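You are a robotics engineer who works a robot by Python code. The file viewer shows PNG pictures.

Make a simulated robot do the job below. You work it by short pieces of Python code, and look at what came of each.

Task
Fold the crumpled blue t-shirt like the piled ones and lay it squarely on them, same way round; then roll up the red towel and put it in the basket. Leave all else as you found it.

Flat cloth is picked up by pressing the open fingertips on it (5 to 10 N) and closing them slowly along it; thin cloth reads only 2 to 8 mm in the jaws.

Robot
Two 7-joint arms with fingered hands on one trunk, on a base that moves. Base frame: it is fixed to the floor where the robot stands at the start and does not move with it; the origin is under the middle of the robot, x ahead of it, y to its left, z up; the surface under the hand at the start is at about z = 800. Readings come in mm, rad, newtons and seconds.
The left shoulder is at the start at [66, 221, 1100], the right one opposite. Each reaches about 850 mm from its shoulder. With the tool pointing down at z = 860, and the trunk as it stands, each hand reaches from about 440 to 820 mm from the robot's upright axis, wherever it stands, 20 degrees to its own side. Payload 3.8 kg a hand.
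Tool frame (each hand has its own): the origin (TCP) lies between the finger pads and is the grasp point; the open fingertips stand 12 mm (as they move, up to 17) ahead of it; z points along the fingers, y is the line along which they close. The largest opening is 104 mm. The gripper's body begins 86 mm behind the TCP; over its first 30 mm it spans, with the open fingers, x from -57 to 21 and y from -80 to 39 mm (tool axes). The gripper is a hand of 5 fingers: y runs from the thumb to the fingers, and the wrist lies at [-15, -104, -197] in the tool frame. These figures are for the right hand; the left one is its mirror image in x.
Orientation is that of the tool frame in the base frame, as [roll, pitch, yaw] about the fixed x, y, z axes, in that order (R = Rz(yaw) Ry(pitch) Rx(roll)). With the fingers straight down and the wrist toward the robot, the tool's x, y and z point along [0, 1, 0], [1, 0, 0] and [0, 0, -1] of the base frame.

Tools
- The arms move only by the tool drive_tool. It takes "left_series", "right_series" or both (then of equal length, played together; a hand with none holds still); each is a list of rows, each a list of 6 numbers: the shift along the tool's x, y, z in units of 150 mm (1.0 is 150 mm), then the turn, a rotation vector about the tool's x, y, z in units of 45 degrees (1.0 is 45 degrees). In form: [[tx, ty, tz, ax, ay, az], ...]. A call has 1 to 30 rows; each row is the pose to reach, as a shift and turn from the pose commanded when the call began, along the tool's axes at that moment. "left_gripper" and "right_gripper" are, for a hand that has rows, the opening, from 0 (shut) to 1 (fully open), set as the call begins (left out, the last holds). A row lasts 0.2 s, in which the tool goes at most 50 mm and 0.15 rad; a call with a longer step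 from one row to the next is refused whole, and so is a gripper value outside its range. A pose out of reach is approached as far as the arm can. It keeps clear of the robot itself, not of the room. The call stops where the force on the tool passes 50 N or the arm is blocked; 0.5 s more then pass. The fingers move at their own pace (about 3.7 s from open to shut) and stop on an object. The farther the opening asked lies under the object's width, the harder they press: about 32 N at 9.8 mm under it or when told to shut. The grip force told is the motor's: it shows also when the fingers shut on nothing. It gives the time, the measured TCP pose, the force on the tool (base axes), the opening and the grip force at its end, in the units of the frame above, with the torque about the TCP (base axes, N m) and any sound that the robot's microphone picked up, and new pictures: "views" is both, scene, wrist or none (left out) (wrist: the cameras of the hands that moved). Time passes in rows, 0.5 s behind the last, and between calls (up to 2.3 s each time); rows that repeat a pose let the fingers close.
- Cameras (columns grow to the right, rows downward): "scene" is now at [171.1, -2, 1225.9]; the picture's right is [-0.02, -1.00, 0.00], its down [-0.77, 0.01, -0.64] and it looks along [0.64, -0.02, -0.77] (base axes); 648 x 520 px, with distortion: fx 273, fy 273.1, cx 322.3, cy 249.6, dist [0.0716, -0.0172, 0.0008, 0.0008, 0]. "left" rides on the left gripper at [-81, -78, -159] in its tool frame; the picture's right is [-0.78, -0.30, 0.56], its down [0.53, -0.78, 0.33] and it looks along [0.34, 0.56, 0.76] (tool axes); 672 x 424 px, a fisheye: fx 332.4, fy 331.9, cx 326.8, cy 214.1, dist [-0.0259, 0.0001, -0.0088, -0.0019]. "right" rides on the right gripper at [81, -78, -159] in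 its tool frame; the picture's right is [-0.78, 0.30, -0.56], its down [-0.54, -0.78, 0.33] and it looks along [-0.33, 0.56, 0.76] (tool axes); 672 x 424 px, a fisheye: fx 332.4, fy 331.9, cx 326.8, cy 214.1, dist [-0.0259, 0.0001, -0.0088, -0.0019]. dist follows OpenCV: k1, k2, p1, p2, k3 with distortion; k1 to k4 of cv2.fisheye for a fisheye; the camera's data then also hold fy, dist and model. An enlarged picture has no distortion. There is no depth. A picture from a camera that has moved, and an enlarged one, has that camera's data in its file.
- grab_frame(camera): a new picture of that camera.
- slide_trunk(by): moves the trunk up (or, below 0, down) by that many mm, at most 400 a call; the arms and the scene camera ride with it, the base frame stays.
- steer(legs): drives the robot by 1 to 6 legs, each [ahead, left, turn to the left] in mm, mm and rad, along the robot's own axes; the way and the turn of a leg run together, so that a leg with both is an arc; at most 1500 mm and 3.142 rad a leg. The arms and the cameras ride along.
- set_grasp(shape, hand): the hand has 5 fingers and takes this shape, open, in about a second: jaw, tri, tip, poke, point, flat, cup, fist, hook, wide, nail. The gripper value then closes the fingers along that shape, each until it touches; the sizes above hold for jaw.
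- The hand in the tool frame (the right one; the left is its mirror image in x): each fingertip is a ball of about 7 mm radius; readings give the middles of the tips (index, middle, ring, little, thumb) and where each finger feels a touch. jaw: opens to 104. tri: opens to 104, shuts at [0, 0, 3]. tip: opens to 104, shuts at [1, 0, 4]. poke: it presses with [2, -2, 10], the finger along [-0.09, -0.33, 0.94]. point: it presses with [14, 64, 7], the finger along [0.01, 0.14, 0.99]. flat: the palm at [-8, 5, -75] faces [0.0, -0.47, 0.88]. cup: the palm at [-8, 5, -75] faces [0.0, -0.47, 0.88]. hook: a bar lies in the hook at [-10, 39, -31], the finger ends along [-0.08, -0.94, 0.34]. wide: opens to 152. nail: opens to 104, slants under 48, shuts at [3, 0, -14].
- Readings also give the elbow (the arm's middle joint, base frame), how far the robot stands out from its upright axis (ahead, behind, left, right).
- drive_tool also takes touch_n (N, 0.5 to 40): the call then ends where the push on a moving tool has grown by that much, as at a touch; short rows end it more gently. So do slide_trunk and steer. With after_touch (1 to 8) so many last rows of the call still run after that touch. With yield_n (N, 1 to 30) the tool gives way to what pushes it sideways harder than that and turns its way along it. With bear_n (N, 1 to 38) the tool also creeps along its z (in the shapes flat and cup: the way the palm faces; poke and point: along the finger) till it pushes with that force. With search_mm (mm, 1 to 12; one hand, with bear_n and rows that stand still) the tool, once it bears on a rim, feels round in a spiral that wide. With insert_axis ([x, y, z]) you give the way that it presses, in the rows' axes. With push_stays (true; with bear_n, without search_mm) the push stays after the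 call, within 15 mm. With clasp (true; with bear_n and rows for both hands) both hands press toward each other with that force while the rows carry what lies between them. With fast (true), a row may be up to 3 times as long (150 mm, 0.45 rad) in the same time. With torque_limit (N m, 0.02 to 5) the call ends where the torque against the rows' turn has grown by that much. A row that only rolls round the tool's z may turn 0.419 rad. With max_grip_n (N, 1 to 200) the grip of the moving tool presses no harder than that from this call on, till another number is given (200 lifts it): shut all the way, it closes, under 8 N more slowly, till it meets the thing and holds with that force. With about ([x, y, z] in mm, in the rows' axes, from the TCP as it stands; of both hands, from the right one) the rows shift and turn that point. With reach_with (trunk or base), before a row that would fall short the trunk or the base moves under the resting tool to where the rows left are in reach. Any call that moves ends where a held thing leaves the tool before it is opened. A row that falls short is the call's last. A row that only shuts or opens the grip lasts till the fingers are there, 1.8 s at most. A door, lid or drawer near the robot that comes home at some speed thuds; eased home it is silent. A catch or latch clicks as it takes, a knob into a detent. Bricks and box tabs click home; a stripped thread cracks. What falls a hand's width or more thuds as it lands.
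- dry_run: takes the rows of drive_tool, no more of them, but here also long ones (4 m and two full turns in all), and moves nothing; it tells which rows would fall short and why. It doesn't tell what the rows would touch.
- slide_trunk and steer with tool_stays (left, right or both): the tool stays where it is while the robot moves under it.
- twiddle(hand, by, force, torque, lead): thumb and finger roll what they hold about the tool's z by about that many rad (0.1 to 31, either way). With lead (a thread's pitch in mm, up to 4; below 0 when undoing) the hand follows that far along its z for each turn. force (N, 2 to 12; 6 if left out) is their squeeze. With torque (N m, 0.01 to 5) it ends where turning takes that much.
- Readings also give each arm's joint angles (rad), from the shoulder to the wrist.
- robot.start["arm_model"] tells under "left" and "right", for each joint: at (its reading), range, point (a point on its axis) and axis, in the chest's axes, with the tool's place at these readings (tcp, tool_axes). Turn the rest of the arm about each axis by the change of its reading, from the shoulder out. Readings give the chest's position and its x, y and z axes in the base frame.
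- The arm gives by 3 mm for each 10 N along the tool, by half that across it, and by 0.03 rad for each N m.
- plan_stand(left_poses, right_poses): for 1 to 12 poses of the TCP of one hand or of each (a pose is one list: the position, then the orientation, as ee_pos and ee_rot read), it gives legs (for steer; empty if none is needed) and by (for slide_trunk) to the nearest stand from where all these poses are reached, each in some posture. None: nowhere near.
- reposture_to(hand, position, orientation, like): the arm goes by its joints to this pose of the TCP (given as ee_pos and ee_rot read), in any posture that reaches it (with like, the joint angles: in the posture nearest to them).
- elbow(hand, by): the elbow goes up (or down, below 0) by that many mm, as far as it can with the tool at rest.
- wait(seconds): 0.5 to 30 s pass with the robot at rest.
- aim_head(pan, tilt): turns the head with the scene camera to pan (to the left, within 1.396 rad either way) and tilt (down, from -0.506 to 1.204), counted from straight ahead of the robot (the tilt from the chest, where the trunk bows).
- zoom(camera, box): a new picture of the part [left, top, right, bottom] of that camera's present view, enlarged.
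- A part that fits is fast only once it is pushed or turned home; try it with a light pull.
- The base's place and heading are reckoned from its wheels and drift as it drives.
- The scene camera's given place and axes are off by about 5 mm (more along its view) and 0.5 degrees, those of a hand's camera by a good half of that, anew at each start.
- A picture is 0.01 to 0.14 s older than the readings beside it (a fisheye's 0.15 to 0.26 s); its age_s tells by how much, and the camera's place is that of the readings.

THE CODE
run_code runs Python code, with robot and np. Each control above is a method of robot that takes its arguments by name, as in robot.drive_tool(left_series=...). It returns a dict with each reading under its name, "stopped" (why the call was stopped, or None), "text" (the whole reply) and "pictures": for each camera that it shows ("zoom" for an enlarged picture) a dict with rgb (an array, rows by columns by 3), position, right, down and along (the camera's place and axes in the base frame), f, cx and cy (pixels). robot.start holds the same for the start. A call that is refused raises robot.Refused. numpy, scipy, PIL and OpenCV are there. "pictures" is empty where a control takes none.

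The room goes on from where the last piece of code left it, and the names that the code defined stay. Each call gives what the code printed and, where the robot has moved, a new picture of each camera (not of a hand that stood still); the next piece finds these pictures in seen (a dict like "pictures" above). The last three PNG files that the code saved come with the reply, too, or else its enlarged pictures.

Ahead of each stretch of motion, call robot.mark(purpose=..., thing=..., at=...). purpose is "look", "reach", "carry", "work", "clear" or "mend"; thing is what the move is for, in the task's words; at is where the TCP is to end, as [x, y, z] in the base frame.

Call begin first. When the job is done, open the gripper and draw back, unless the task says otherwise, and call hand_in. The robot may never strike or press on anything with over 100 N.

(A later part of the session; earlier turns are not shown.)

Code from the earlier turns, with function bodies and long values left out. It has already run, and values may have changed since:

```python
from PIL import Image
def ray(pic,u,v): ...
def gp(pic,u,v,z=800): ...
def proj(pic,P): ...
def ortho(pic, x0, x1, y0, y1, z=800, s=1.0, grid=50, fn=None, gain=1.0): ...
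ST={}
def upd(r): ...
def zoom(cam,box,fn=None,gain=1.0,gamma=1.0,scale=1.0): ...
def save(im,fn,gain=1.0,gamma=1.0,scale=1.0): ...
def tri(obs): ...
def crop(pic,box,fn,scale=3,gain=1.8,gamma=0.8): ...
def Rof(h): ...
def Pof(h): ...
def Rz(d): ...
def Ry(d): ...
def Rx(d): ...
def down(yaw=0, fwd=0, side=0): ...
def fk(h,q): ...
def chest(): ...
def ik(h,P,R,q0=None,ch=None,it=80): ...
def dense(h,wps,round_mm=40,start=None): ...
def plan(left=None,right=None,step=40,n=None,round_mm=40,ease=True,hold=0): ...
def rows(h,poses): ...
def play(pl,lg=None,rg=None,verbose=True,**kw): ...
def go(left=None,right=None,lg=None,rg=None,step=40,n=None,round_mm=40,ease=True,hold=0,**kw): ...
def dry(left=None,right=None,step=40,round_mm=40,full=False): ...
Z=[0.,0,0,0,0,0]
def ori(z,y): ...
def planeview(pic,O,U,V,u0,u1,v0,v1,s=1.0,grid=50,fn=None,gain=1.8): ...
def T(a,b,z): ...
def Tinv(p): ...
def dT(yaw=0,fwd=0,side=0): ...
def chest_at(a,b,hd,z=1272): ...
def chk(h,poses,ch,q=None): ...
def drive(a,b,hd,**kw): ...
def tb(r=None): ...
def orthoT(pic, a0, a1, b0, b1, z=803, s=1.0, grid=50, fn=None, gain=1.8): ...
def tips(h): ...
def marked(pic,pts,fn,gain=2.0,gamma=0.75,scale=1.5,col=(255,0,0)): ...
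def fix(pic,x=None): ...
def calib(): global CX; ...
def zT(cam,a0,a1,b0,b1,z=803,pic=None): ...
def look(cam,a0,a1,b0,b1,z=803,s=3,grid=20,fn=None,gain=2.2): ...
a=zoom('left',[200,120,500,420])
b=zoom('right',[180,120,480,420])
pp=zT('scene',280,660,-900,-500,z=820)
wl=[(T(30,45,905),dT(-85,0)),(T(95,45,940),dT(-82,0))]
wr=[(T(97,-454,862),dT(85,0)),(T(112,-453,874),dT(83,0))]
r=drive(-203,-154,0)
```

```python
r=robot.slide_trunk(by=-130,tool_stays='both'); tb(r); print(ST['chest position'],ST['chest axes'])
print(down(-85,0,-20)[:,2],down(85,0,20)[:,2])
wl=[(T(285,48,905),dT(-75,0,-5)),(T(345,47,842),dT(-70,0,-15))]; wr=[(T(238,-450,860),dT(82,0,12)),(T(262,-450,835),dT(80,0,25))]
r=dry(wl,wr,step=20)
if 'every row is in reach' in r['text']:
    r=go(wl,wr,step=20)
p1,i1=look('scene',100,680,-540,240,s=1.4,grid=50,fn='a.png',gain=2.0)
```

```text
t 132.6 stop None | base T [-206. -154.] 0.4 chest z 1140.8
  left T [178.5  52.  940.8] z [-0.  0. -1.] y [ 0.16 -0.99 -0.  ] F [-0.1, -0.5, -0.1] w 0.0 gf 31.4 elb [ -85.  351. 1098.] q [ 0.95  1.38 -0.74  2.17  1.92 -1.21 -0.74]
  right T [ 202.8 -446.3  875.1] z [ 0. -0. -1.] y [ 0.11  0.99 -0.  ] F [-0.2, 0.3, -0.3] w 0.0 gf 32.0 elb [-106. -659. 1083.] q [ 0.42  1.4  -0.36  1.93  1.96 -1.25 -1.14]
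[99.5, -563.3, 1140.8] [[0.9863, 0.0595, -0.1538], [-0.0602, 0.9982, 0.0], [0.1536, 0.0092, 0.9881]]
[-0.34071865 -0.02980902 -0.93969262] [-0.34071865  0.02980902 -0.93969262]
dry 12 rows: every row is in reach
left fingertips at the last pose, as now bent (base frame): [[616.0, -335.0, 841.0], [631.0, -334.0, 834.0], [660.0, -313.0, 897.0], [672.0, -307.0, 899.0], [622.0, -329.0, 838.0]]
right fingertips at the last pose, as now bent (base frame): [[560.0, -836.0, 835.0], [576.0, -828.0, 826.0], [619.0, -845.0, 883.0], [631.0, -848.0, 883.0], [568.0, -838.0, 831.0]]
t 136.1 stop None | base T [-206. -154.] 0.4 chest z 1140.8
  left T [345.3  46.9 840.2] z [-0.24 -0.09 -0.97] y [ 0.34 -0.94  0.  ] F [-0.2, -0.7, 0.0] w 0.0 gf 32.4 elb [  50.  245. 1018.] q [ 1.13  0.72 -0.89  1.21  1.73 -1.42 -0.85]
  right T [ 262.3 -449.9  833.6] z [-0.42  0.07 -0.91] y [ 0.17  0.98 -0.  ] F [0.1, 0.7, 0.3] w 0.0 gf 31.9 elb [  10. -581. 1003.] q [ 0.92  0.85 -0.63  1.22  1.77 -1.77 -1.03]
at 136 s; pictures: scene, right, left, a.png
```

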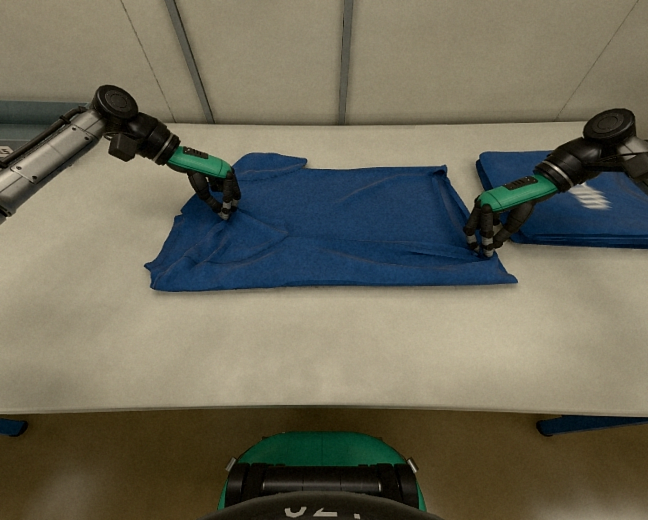

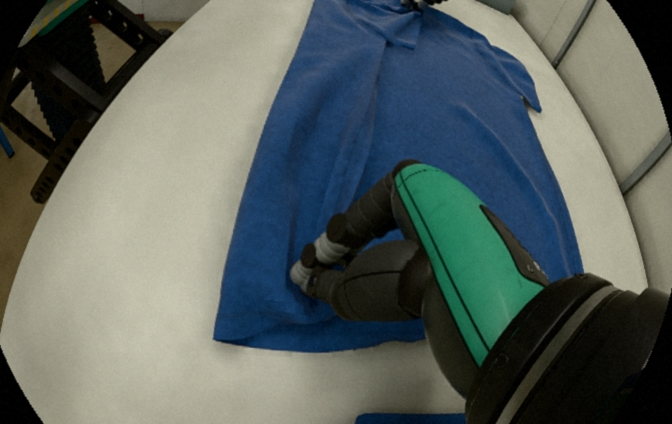

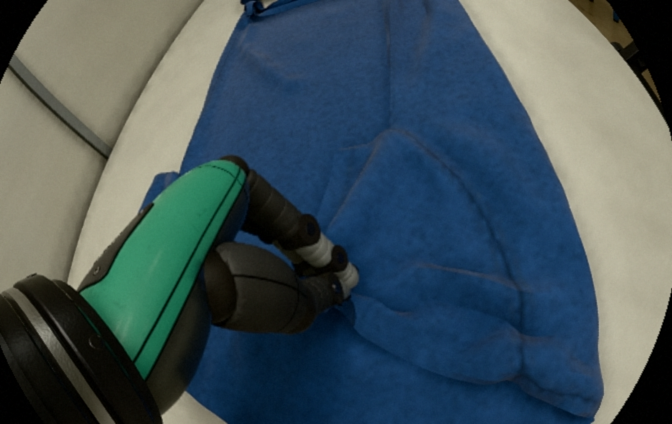

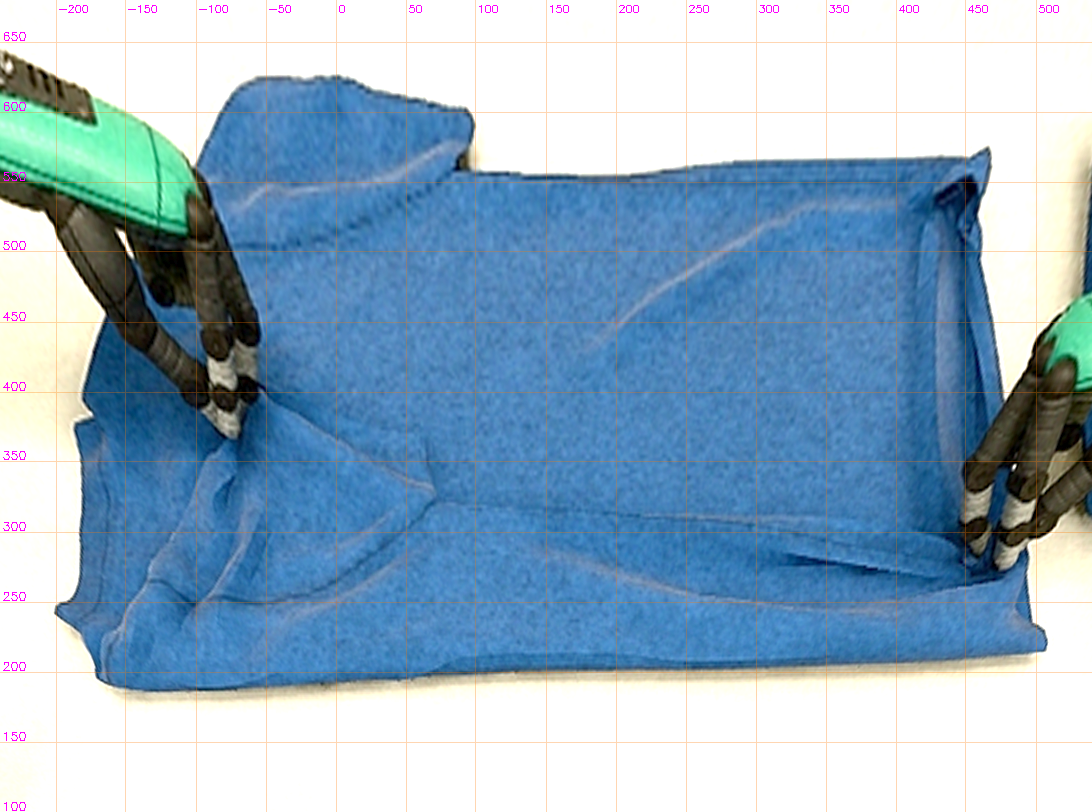

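```python
robot.mark(purpose="work", thing="blue t-shirt: set the near fold line", at=[float(v) for v in T(312,45,828)])
wl=[(T(300,46,885),dT(-72,0,-10)),(T(235,45,900),dT(-75,0,-5))]; wr=[(T(222,-449,850),dT(80,0,22)),(T(172,-449,856),dT(82,0,15))]
r=go(wl,wr,step=20)
p1,i1=look('scene',100,680,-540,240,s=1.4,grid=50,fn='a.png',gain=2.0)
```

```text
t 138.5 stop None | base T [-206. -154.] 0.4 chest z 1139.3
  left T [235.6  44.4 900.6] z [-0.09 -0.03 -1.  ] y [ 0.26 -0.97  0.01] F [-0.2, 0.0, -0.2] w 0.0 gf 31.8 elb [ -38.  327. 1052.] q [ 0.97  1.14 -0.8   1.93  1.79 -1.26 -0.67]
  right T [ 172.3 -449.1  855.9] z [-0.26  0.04 -0.97] y [0.14 0.99 0.  ] F [0.2, 0.4, -0.2] w 0.0 gf 31.9 elb [ -94. -650. 1052.] q [ 0.46  1.28 -0.4   1.82  1.97 -1.47 -1.02]
at 139 s; pictures: scene, right, left, a.png
```

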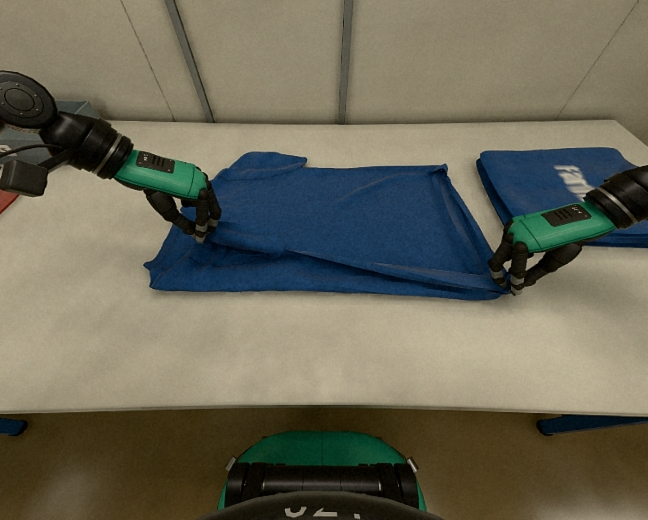

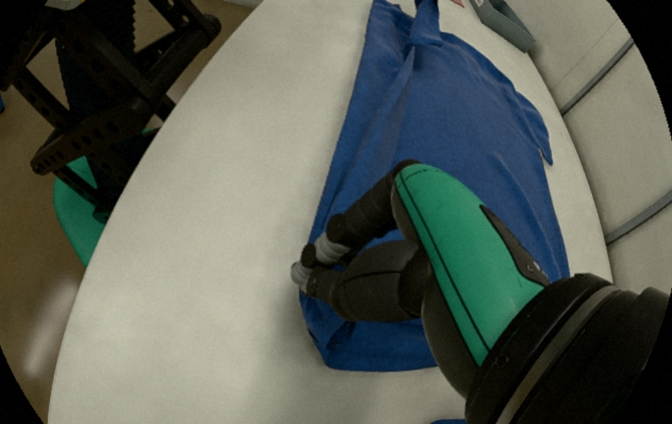

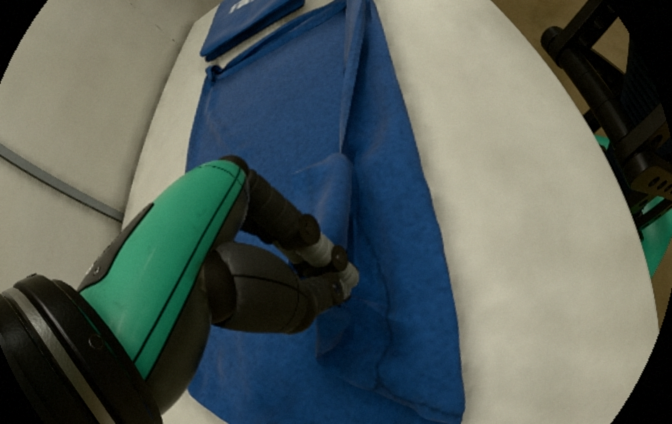

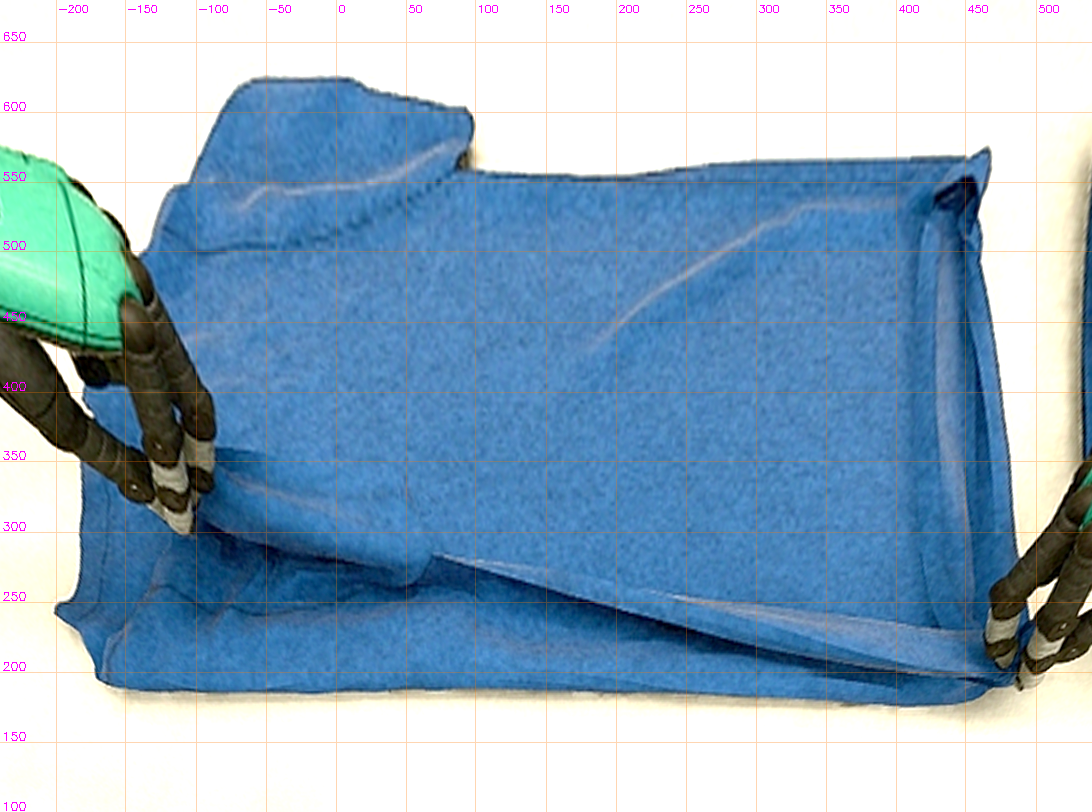

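```python
wl=[(T(185,45,945),dT(-75,0,0)),(T(130,45,948),dT(-78,0,0))]; wr=[(T(168,-447,856),dT(82,0,15)),(T(165,-445,856),dT(82,0,15))]
r=go(wl,wr,step=22)
p1,i1=look('scene',100,400,-540,240,s=1.4,grid=50,gain=2.0)
wl=[(T(235,45,900),dT(-75,0,-5)),(T(312,46,836),dT(-70,0,-15))]; wr=[(T(195,-447,848),dT(82,0,20)),(T(220,-449,828),dT(80,0,28))]
r=go(wl,wr,step=22)
p2,i2=look('scene',100,450,-540,240,s=1.4,grid=50,gain=2.0)
Image.fromarray(np.vstack([i1,i2])).save('a.png')
```

```text
t 140.8 stop None | base T [-206. -154.] 0.4 chest z 1139.3
  left T [129.8  44.1 947.6] z [-0.    0.01 -1.  ] y [ 0.21 -0.98 -0.01] F [-0.1, -0.3, -0.2] w 0.0 gf 31.9 elb [-129.  361. 1141.] q [ 0.87  1.6  -0.68  2.39  1.99 -1.05 -0.67]
  right T [ 165.6 -445.   856. ] z [-0.25  0.04 -0.97] y [0.14 0.99 0.  ] F [0.5, -0.1, 0.3] w 0.0 gf 32.4 elb [ -99. -654. 1060.] q [ 0.42  1.32 -0.38  1.86  1.99 -1.43 -1.03]
t 144.5 stop None | base T [-206. -154.] 0.4 chest z 1141.1
  left T [311.4  46.1 836.8] z [-0.24 -0.09 -0.97] y [ 0.34 -0.94  0.01] F [-0.3, -0.7, 0.0] w 0.0 gf 32.3 elb [  24.  269. 1013.] q [ 1.03  0.83 -0.86  1.41  1.74 -1.37 -0.79]
  right T [ 219.4 -449.7  828.1] z [-0.46  0.08 -0.88] y [ 0.18  0.98 -0.01] F [-0.6, 0.4, 0.6] w 0.0 gf 32.3 elb [ -23. -601.  999.] q [ 0.77  0.95 -0.57  1.39  1.83 -1.74 -0.97]
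at 144 s; pictures: scene, right, left, a.png
```

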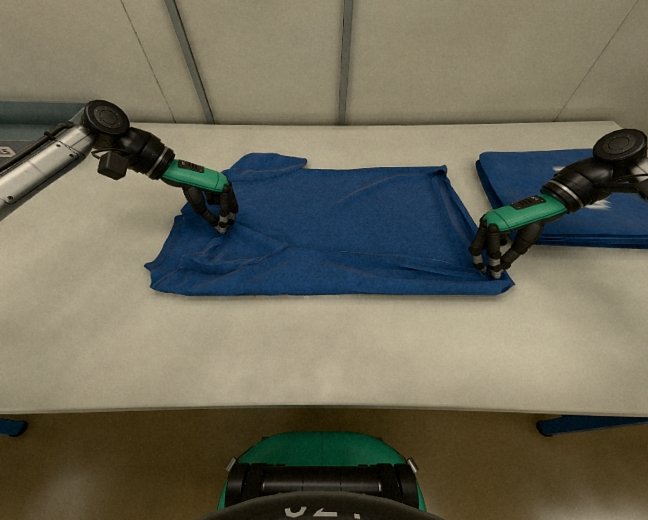

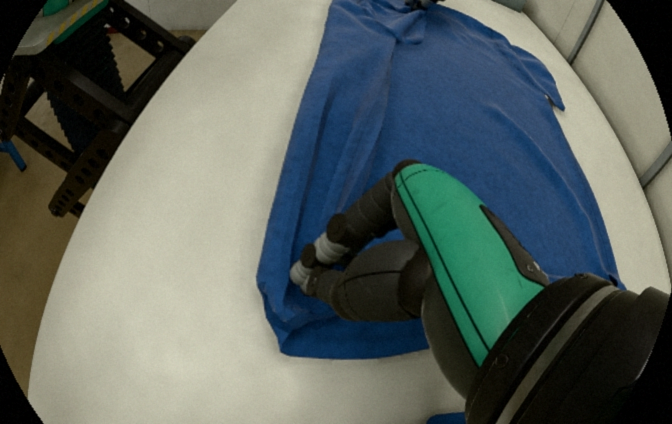

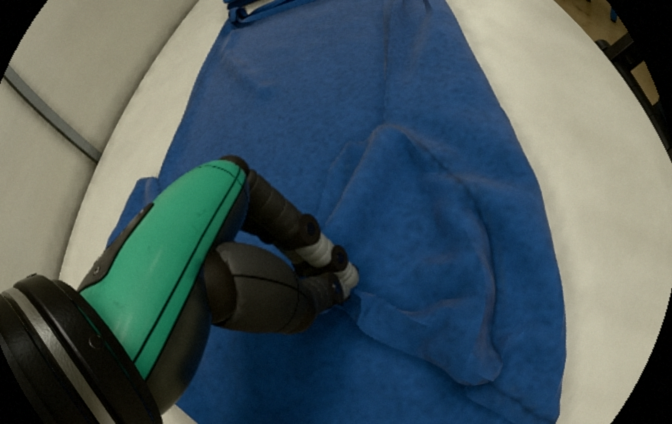

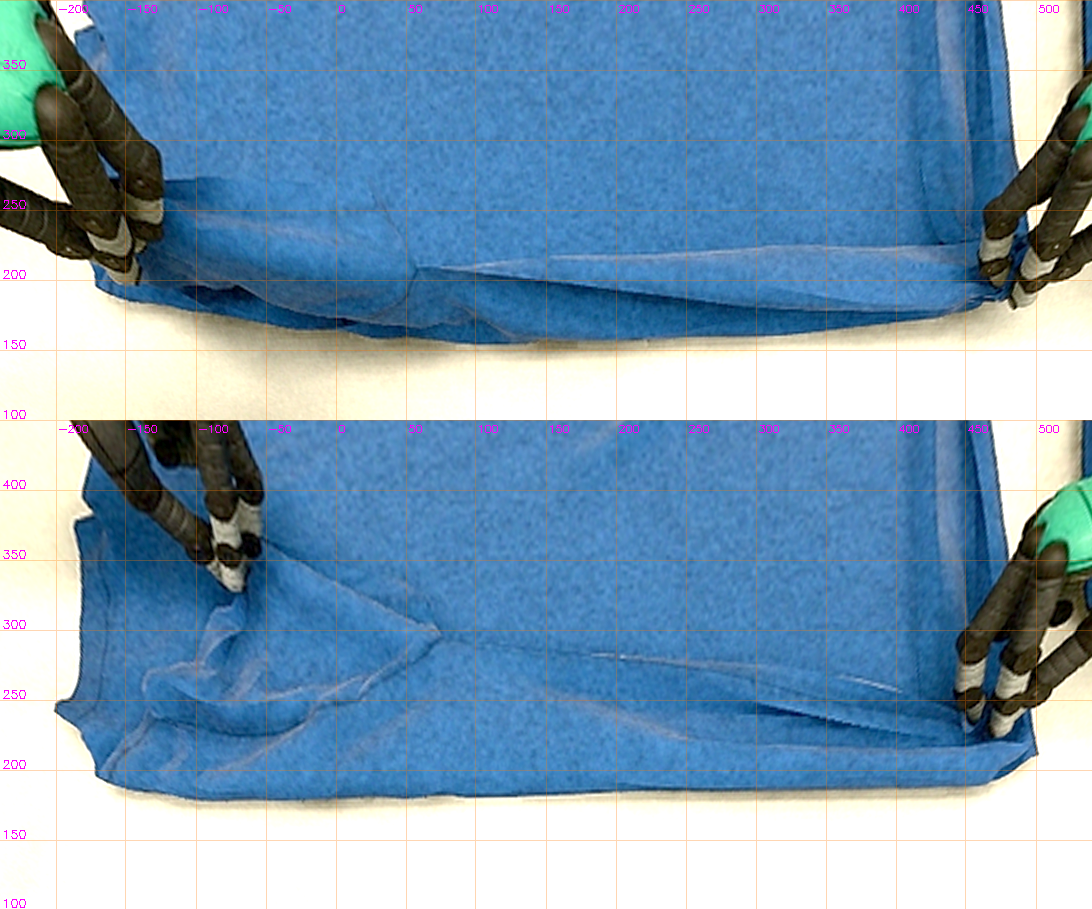

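```python
r=go([(T(326,47,830),dT(-70,0,-15))],[(T(230,-450,826),dT(80,0,28))],n=3,ease=False,verbose=False)
robot.mark(purpose="clear", thing="blue t-shirt", at=[float(v) for v in T(350,47,900)])
r=go([(T(326,47,832),None)],[(T(230,-450,828),None)],lg=0.3,rg=0.3,n=4,ease=False,verbose=False)
r=go([(T(335,50,870),None),(T(400,90,930),dT(-40,0))],[(T(240,-450,865),None),(T(330,-480,930),dT(45,0))],lg=0.5,rg=0.5,step=35)
p1,i1=look('scene',100,680,-540,240,s=1.4,grid=50,fn='a.png',gain=2.0)
```

```text
t 150.2 stop None | base T [-206. -154.] 0.4 chest z 1140.0
  left T [400.4  89.  930.1] z [-0.    0.01 -1.  ] y [ 0.76 -0.65 -0.01] F [-0.2, -0.7, 0.1] w 51.3 gf 0.1 elb [  31.  283. 1055.] q [ 1.23  0.9  -0.88  1.51  1.4  -1.2  -0.26]
  right T [ 330.8 -480.5  929.5] z [ 0.  0. -1.] y [0.71 0.71 0.  ] F [-0.3, -0.1, 0.4] w 51.3 gf 0.1 elb [ -44. -633. 1044.] q [ 0.82  1.13 -0.45  1.68  1.55 -1.28 -0.49]
at 150 s; pictures: scene, right, left, a.png
```

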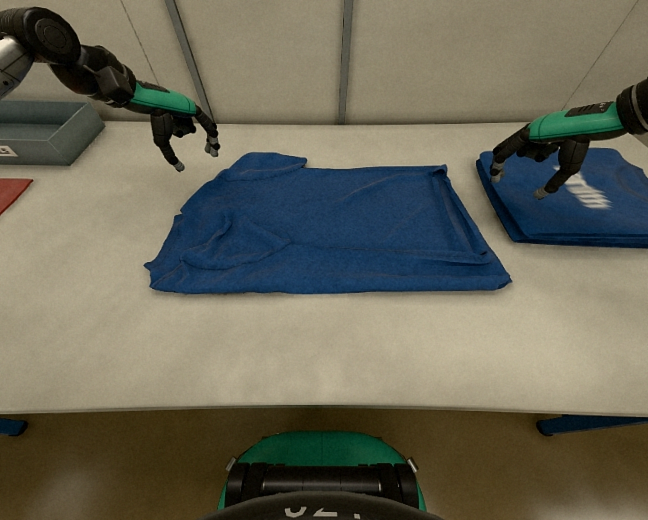

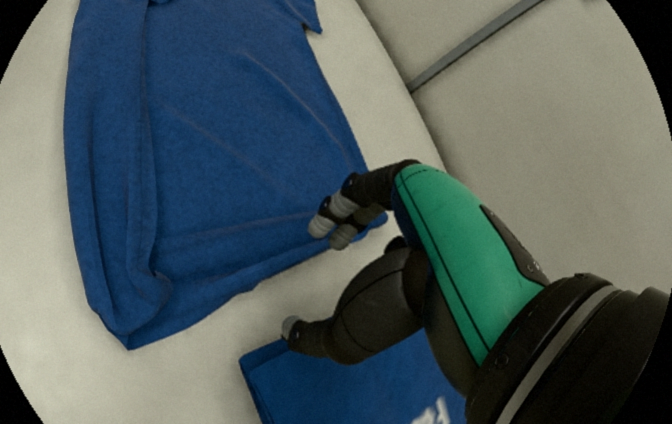

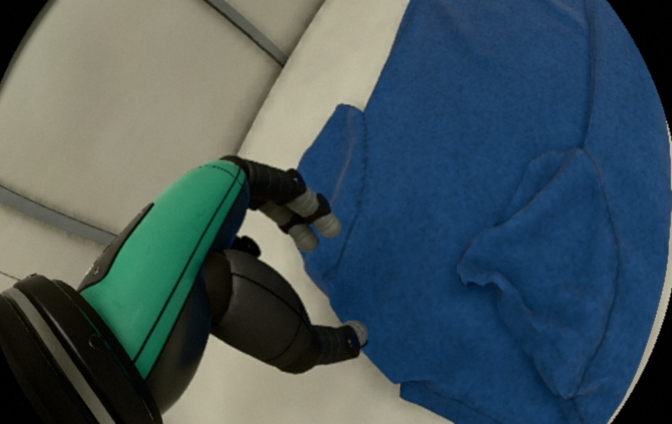

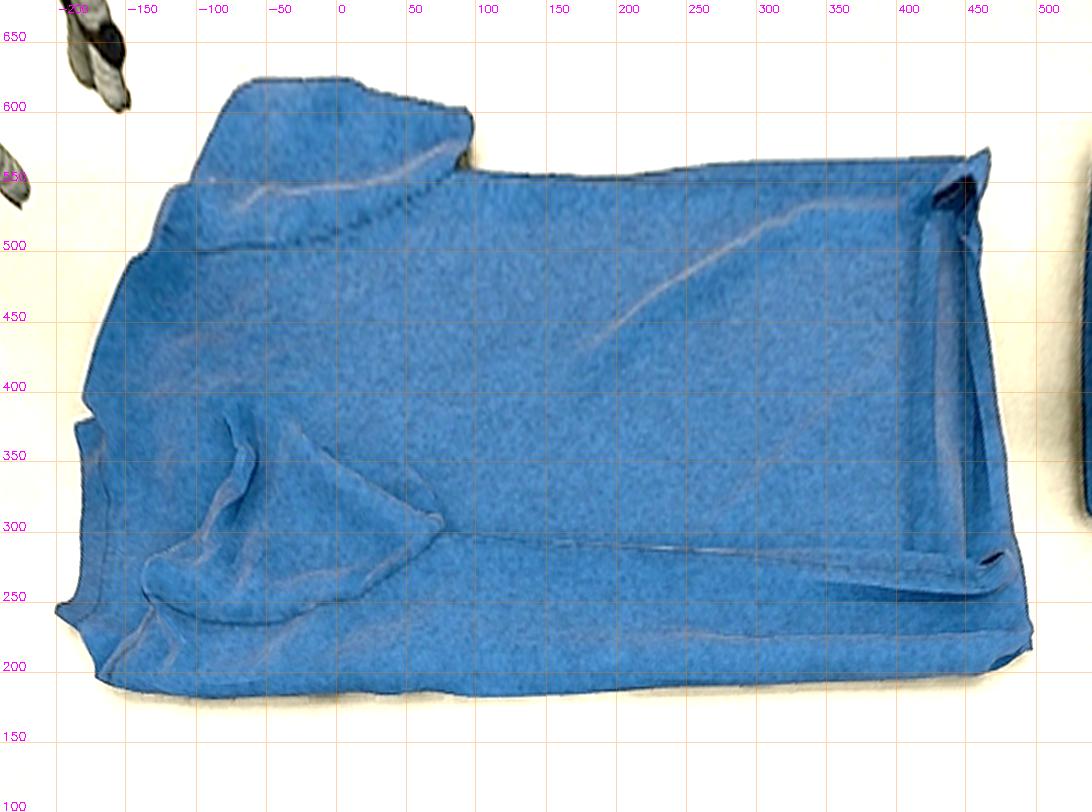

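```python
a=zoom('right',[70,160,400,370],'a.png',2.2,0.8,1.7)
b=zoom('scene',[400,150,530,300],'b.png',2.4,0.8,1.7)
c=zoom('scene',[195,138,325,200],'c.png',2.4,0.8,1.7)
```

```text
at 150 s; pictures: a.png, b.png, c.png
```

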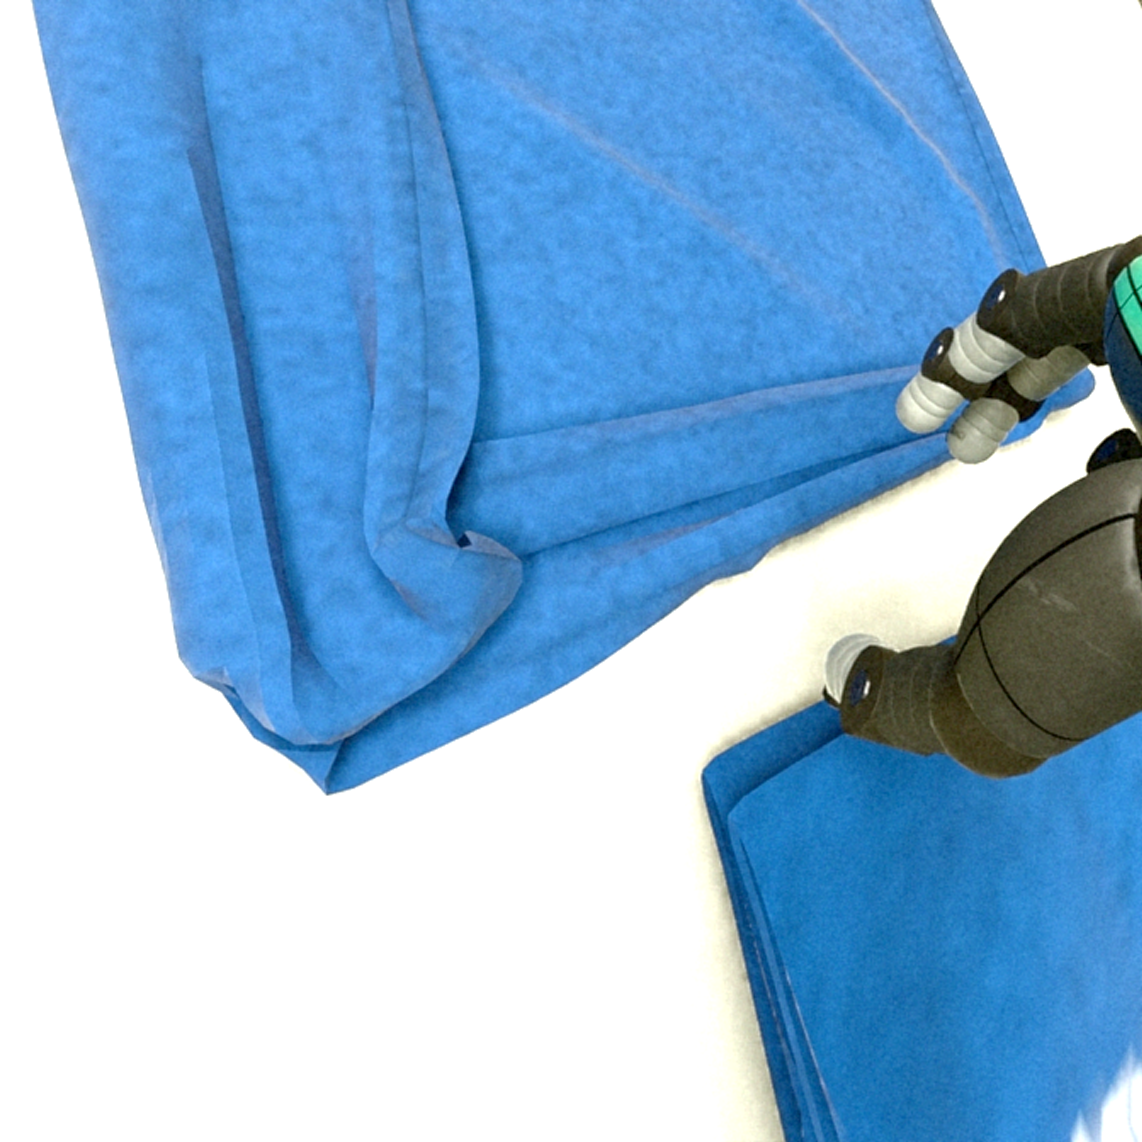

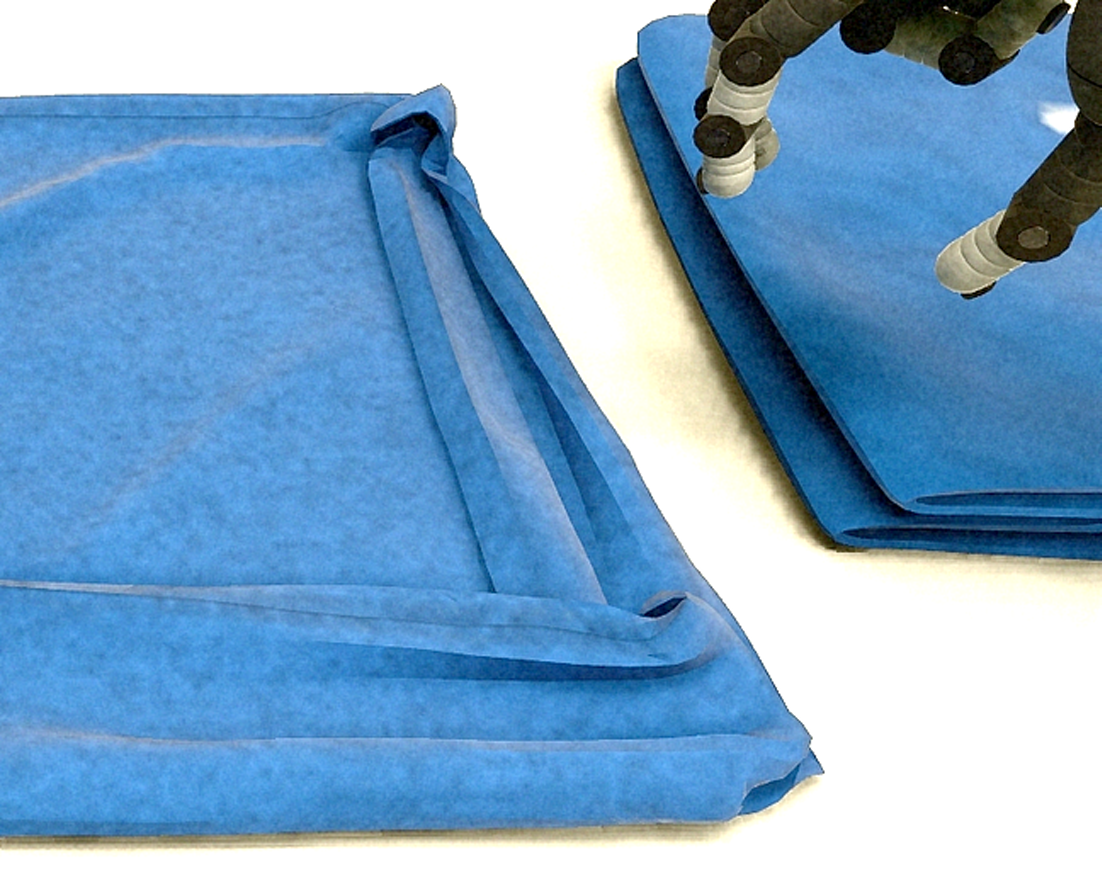

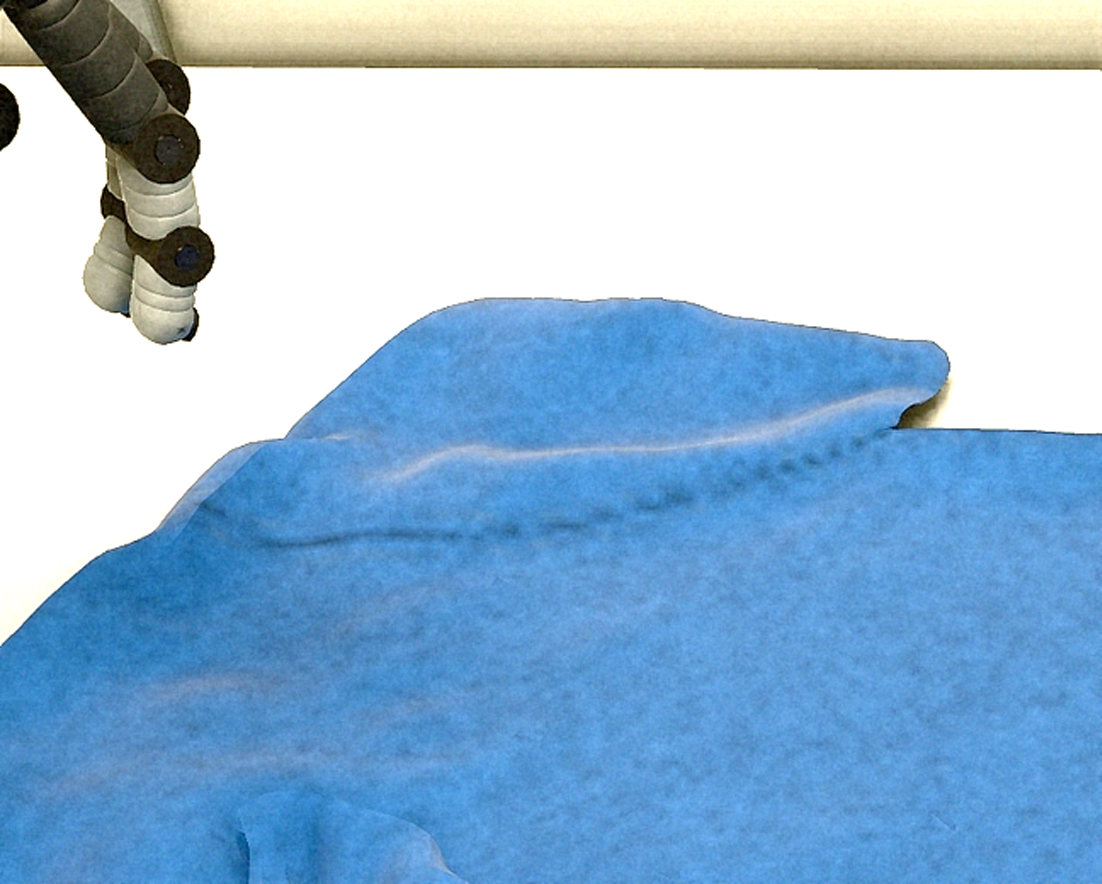

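```python
robot.mark(purpose="work", thing="blue t-shirt: stroke the rolled hem flat", at=[float(v) for v in T(410,-478,817)])
r=go(right=[(T(395,-400,880),dT(10,0)),(T(410,-385,828),dT(0,0))],rg=1.0,step=25,verbose=False)
r=go(right=[(T(410,-385,806),dT(0,0))],step=4,ease=False,touch_n=1.5)
a=zoom('right',[170,130,470,430-6],'a.png',2.0,0.8,1.3)
```

```text
t 155.5 stop stopped in row 6 (right hand): the force on the tool changed by as much as was asked; the commanded pose now lies on the row's line, as far along as the tool got | base T [-206. -154.] 0.4 chest z 1140.6
  left T [400.4  89.  929.7] z [-0.    0.01 -1.  ] y [ 0.76 -0.65 -0.01] F [-0.2, -0.4, 0.1] w 51.3 gf 0.0 elb [  31.  283. 1055.] q [ 1.23  0.9  -0.88  1.5   1.4  -1.2  -0.26]
  right T [ 410.  -384.8  810.1] z [ 0.01  0.01 -1.  ] y [1.   0.   0.01] F [-0.5, 0.3, 1.1] w 95.8 gf 0.0 elb [  15. -557.  976.] q [ 0.86  0.74 -0.75  1.61  0.62 -1.17  0.61]
at 156 s; pictures: scene, right, a.png
```

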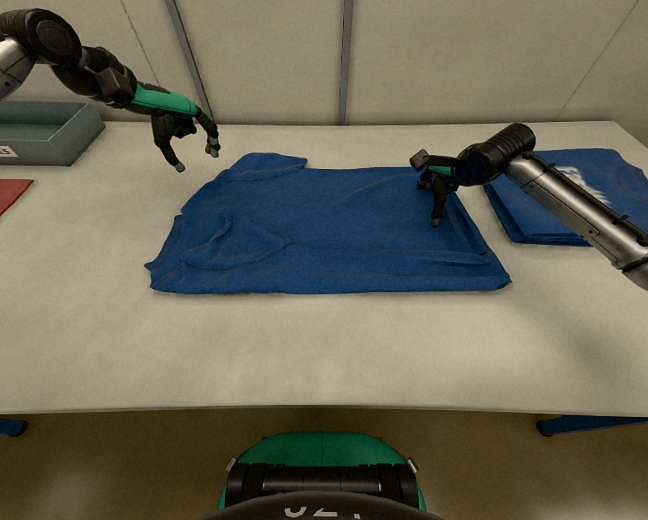

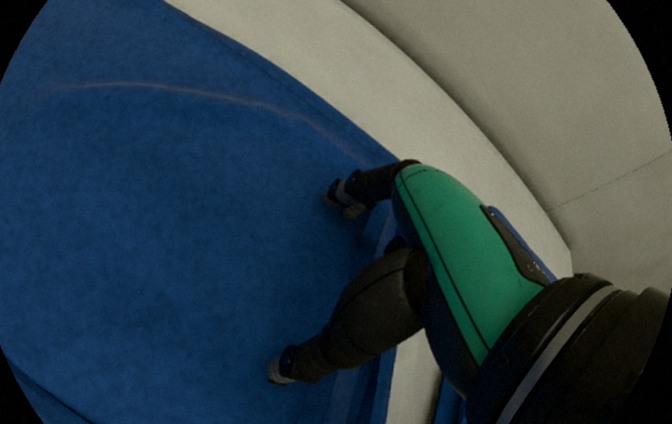

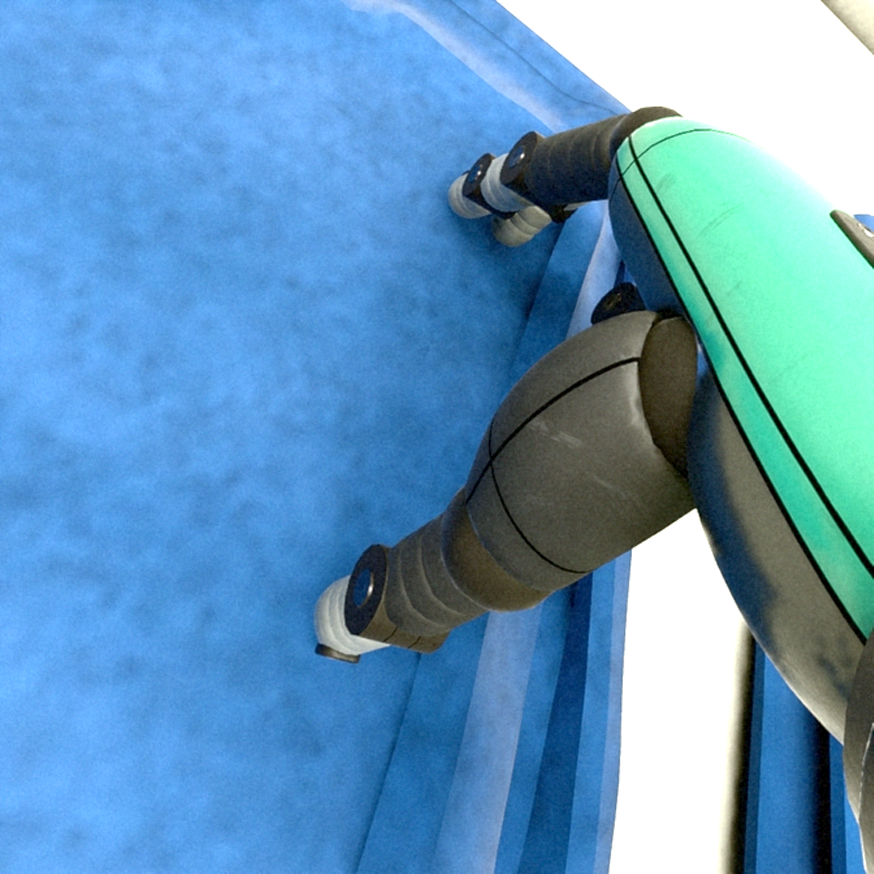

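```python
r=go(right=[(T(410,-392,814.5),dT(0,0)),(T(410,-482,814.5),dT(0,0))],step=9,round_mm=3)
a=zoom('right',[130,100,470,424],'a.png',2.0,0.8,1.3)
p1,i1=look('scene',160,620,-540,-240,s=2,grid=50,fn='b.png',gain=2.0)
```

```text
t 161.3 stop None | base T [-206. -154.] 0.4 chest z 1140.6
  left T [400.7  88.9 929.7] z [-0.    0.01 -1.  ] y [ 0.76 -0.65 -0.01] F [-0.3, -0.4, -0.1] w 51.3 gf 0.1 elb [  31.  283. 1055.] q [ 1.23  0.9  -0.88  1.5   1.4  -1.2  -0.26]
  right T [ 410.1 -482.9  814.4] z [-0. -0. -1.] y [ 1.  0. -0.] F [-0.1, 0.5, 0.3] w 95.8 gf 0.1 elb [  -9. -591.  995.] q [ 0.82  0.9  -0.66  1.53  0.81 -1.07  0.41]
at 164 s; pictures: scene, right, a.png, b.png
```

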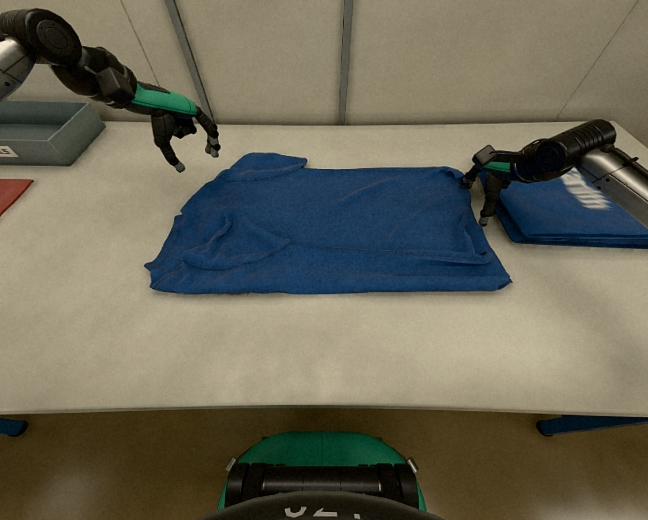

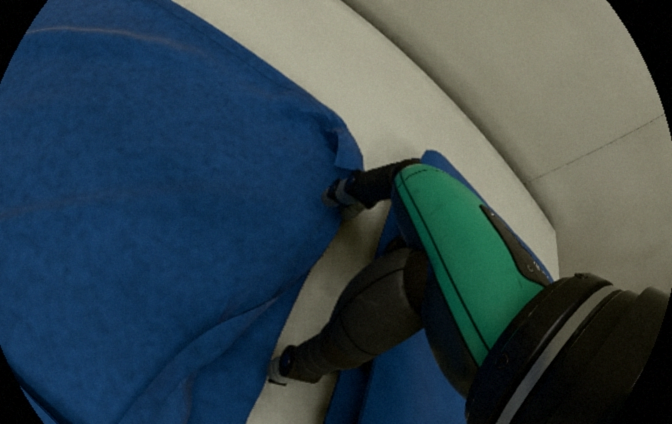

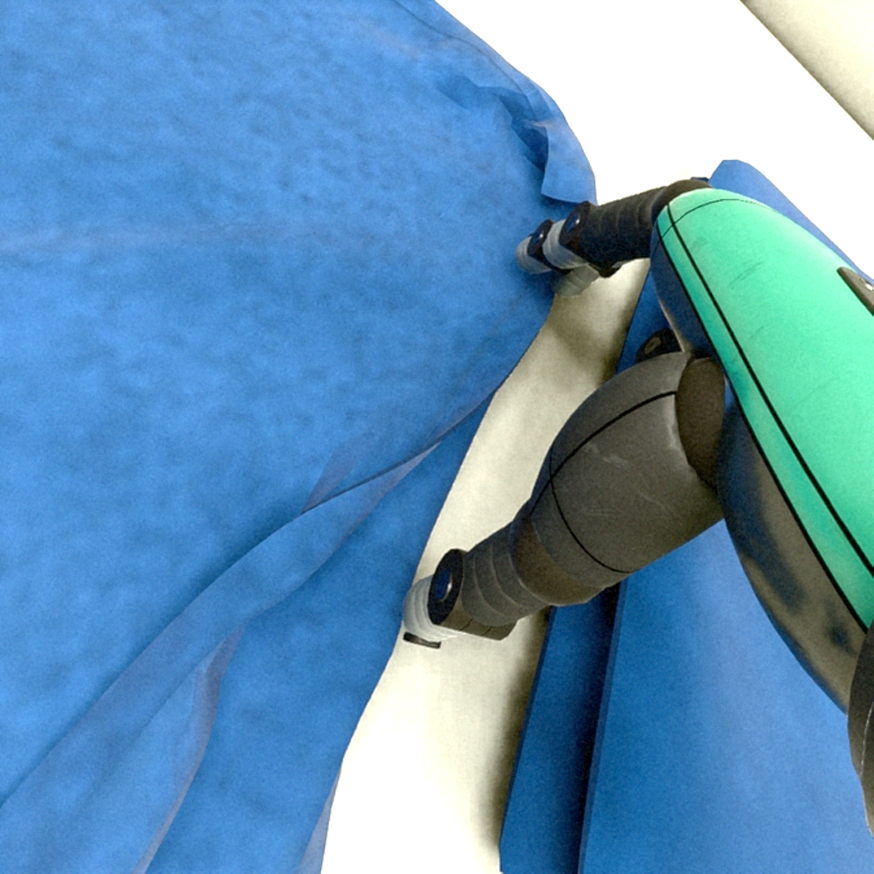

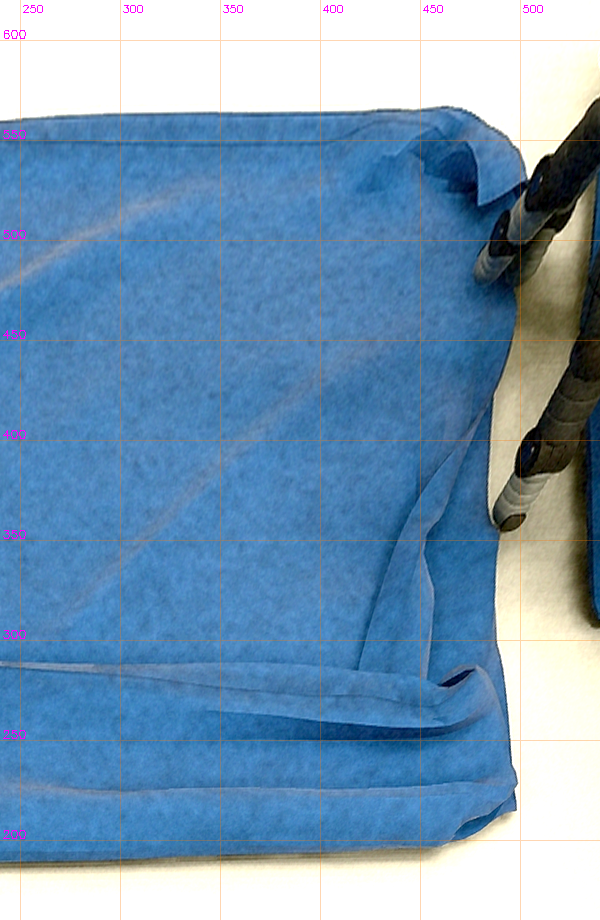

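```python
r=go(right=[(T(405,-486,845),dT(0,0)),(T(335,-410,848),None),(T(328,-398,835),None)],rg=0.2,step=14,round_mm=12,verbose=False)
r=go(right=[(T(326,-398,814),dT(0,0)),(T(326,-492,814),dT(0,0))],step=10,round_mm=3)
p1,i1=look('right',160,620,-540,-240,s=2,grid=50,fn='b.png',gain=2.0)
```

```text
t 171.8 stop None | base T [-206. -154.] 0.4 chest z 1140.3
  left T [400.6  88.9 929.7] z [-0.    0.01 -1.  ] y [ 0.76 -0.65 -0.01] F [-0.2, -0.4, 0.1] w 51.3 gf 0.1 elb [  31.  283. 1055.] q [ 1.23  0.9  -0.88  1.5   1.4  -1.2  -0.26]
  right T [ 326.3 -492.   814. ] z [ 0. -0. -1.] y [1. 0. 0.] F [-0.2, 0.3, -0.1] w 20.1 gf 0.1 elb [ -79. -641. 1035.] q [ 0.56  1.21 -0.59  1.89  0.84 -0.98  0.62]
at 172 s; pictures: scene, right, b.png
```

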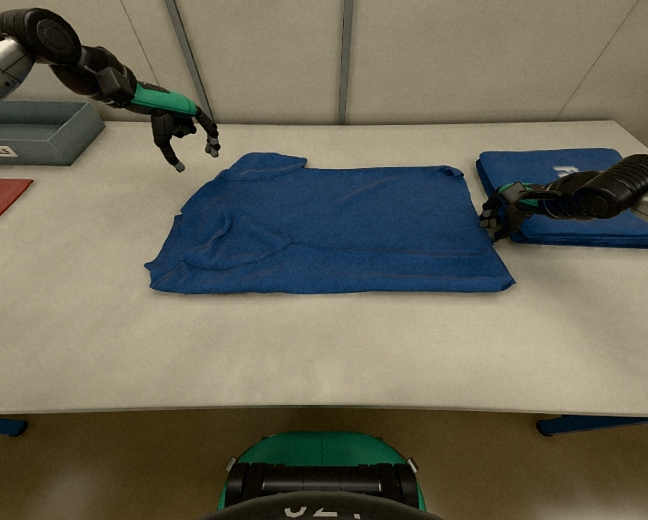

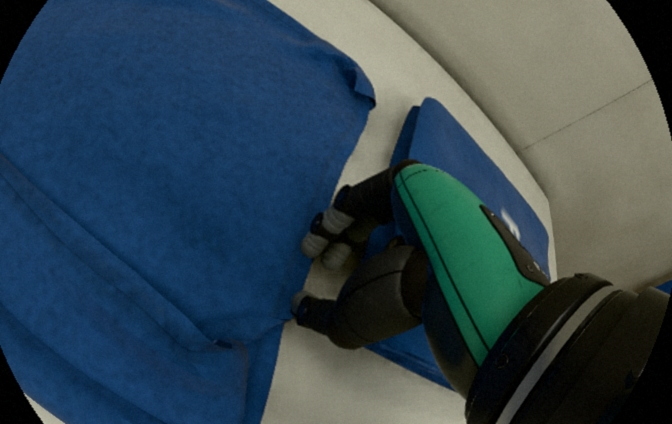

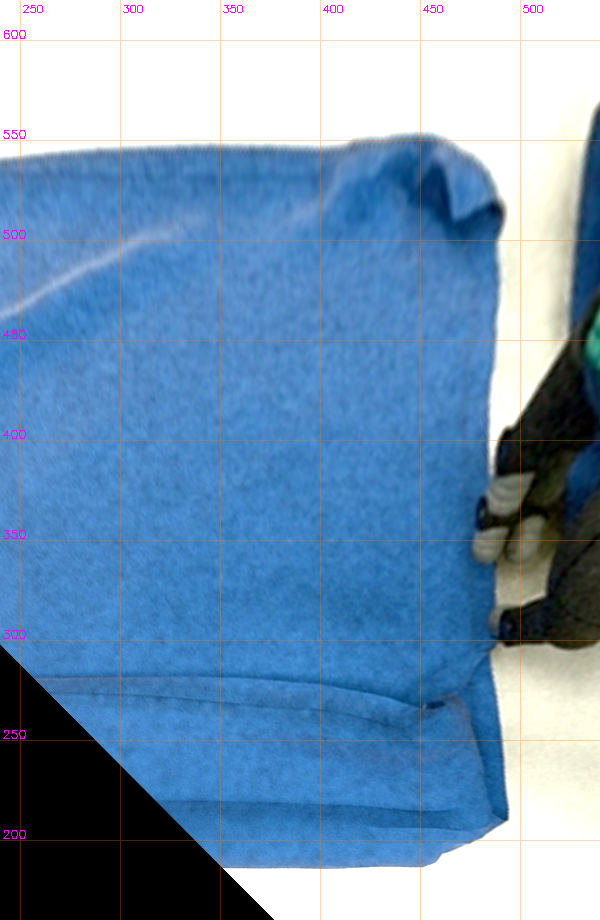

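```python
robot.mark(purpose="reach", thing="far sleeve and far hem corner of the blue t-shirt", at=[float(v) for v in T(600,40,812)])
wl=[(T(450,70,930),dT(-25,0)),(T(560,42,905),dT(0,0))]; wr=[(T(335,-490,880),dT(0,0)),(T(505,-435,905),dT(0,0))]
r=go(wl,wr,lg=0.55,rg=0.5,step=35,verbose=False)
r=drive(-184,-170,0)
r=robot.slide_trunk(by=-40); tb(r); print(ST['chest position'],ST['chest axes'])
p2,i2=look('left',500,680,-110,130,z=808,s=3)
p4,i4=look('right',440,620,-540,-340,z=808,s=3)
Image.fromarray(np.hstack([i2,i4])).save('a.png')
save(p2['rgb'],'b.png',2.0,0.8,1.3); save(p4['rgb'],'c.png',2.0,0.8,1.3)
```

```text
t 175.8 stop None | base T [-183. -167.] -0.1 chest z 1141.4
  left T [582.3  22.2 905.3] z [ 0.  0. -1.] y [ 1.   -0.01  0.  ] F [0.0, -0.6, 0.0] w 56.6 gf 0.0 elb [ 155.  102. 1087.] q [ 1.5   0.26 -1.02  0.61  0.86 -1.04  0.31]
  right T [ 523.9 -454.7  906. ] z [ 0.  0. -1.] y [ 1. -0.  0.] F [-0.4, 0.1, 0.2] w 49.8 gf 0.1 elb [ 104. -534. 1034.] q [ 1.23  0.58 -0.73  1.13  0.77 -1.21  0.29]
t 177.0 stop None | base T [-184. -167.] -0.1 chest z 1098.8
  left T [581.5  22.9 867.2] z [ 0. -0. -1.] y [ 1.   -0.01  0.  ] F [-0.4, -0.9, 0.1] w 56.6 gf 0.1 elb [160.  96. 998.] q [ 1.37  0.2  -0.53  0.81  0.44 -1.21  0.23]
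  right T [ 523.1 -454.7  867.5] z [ 0.  0. -1.] y [ 1. -0.  0.] F [0.1, 0.0, -0.1] w 49.8 gf 0.0 elb [ 112. -514.  953.] q [ 1.13  0.48 -0.42  1.23  0.56 -1.35  0.2 ]
[135.8, -576.9, 1098.8] [[0.9772, 0.0532, -0.2055], [-0.0544, 0.9985, 0.0], [0.2052, 0.0112, 0.9787]]
at 177 s; pictures: scene, right, left, a.png, b.png, c.png
```

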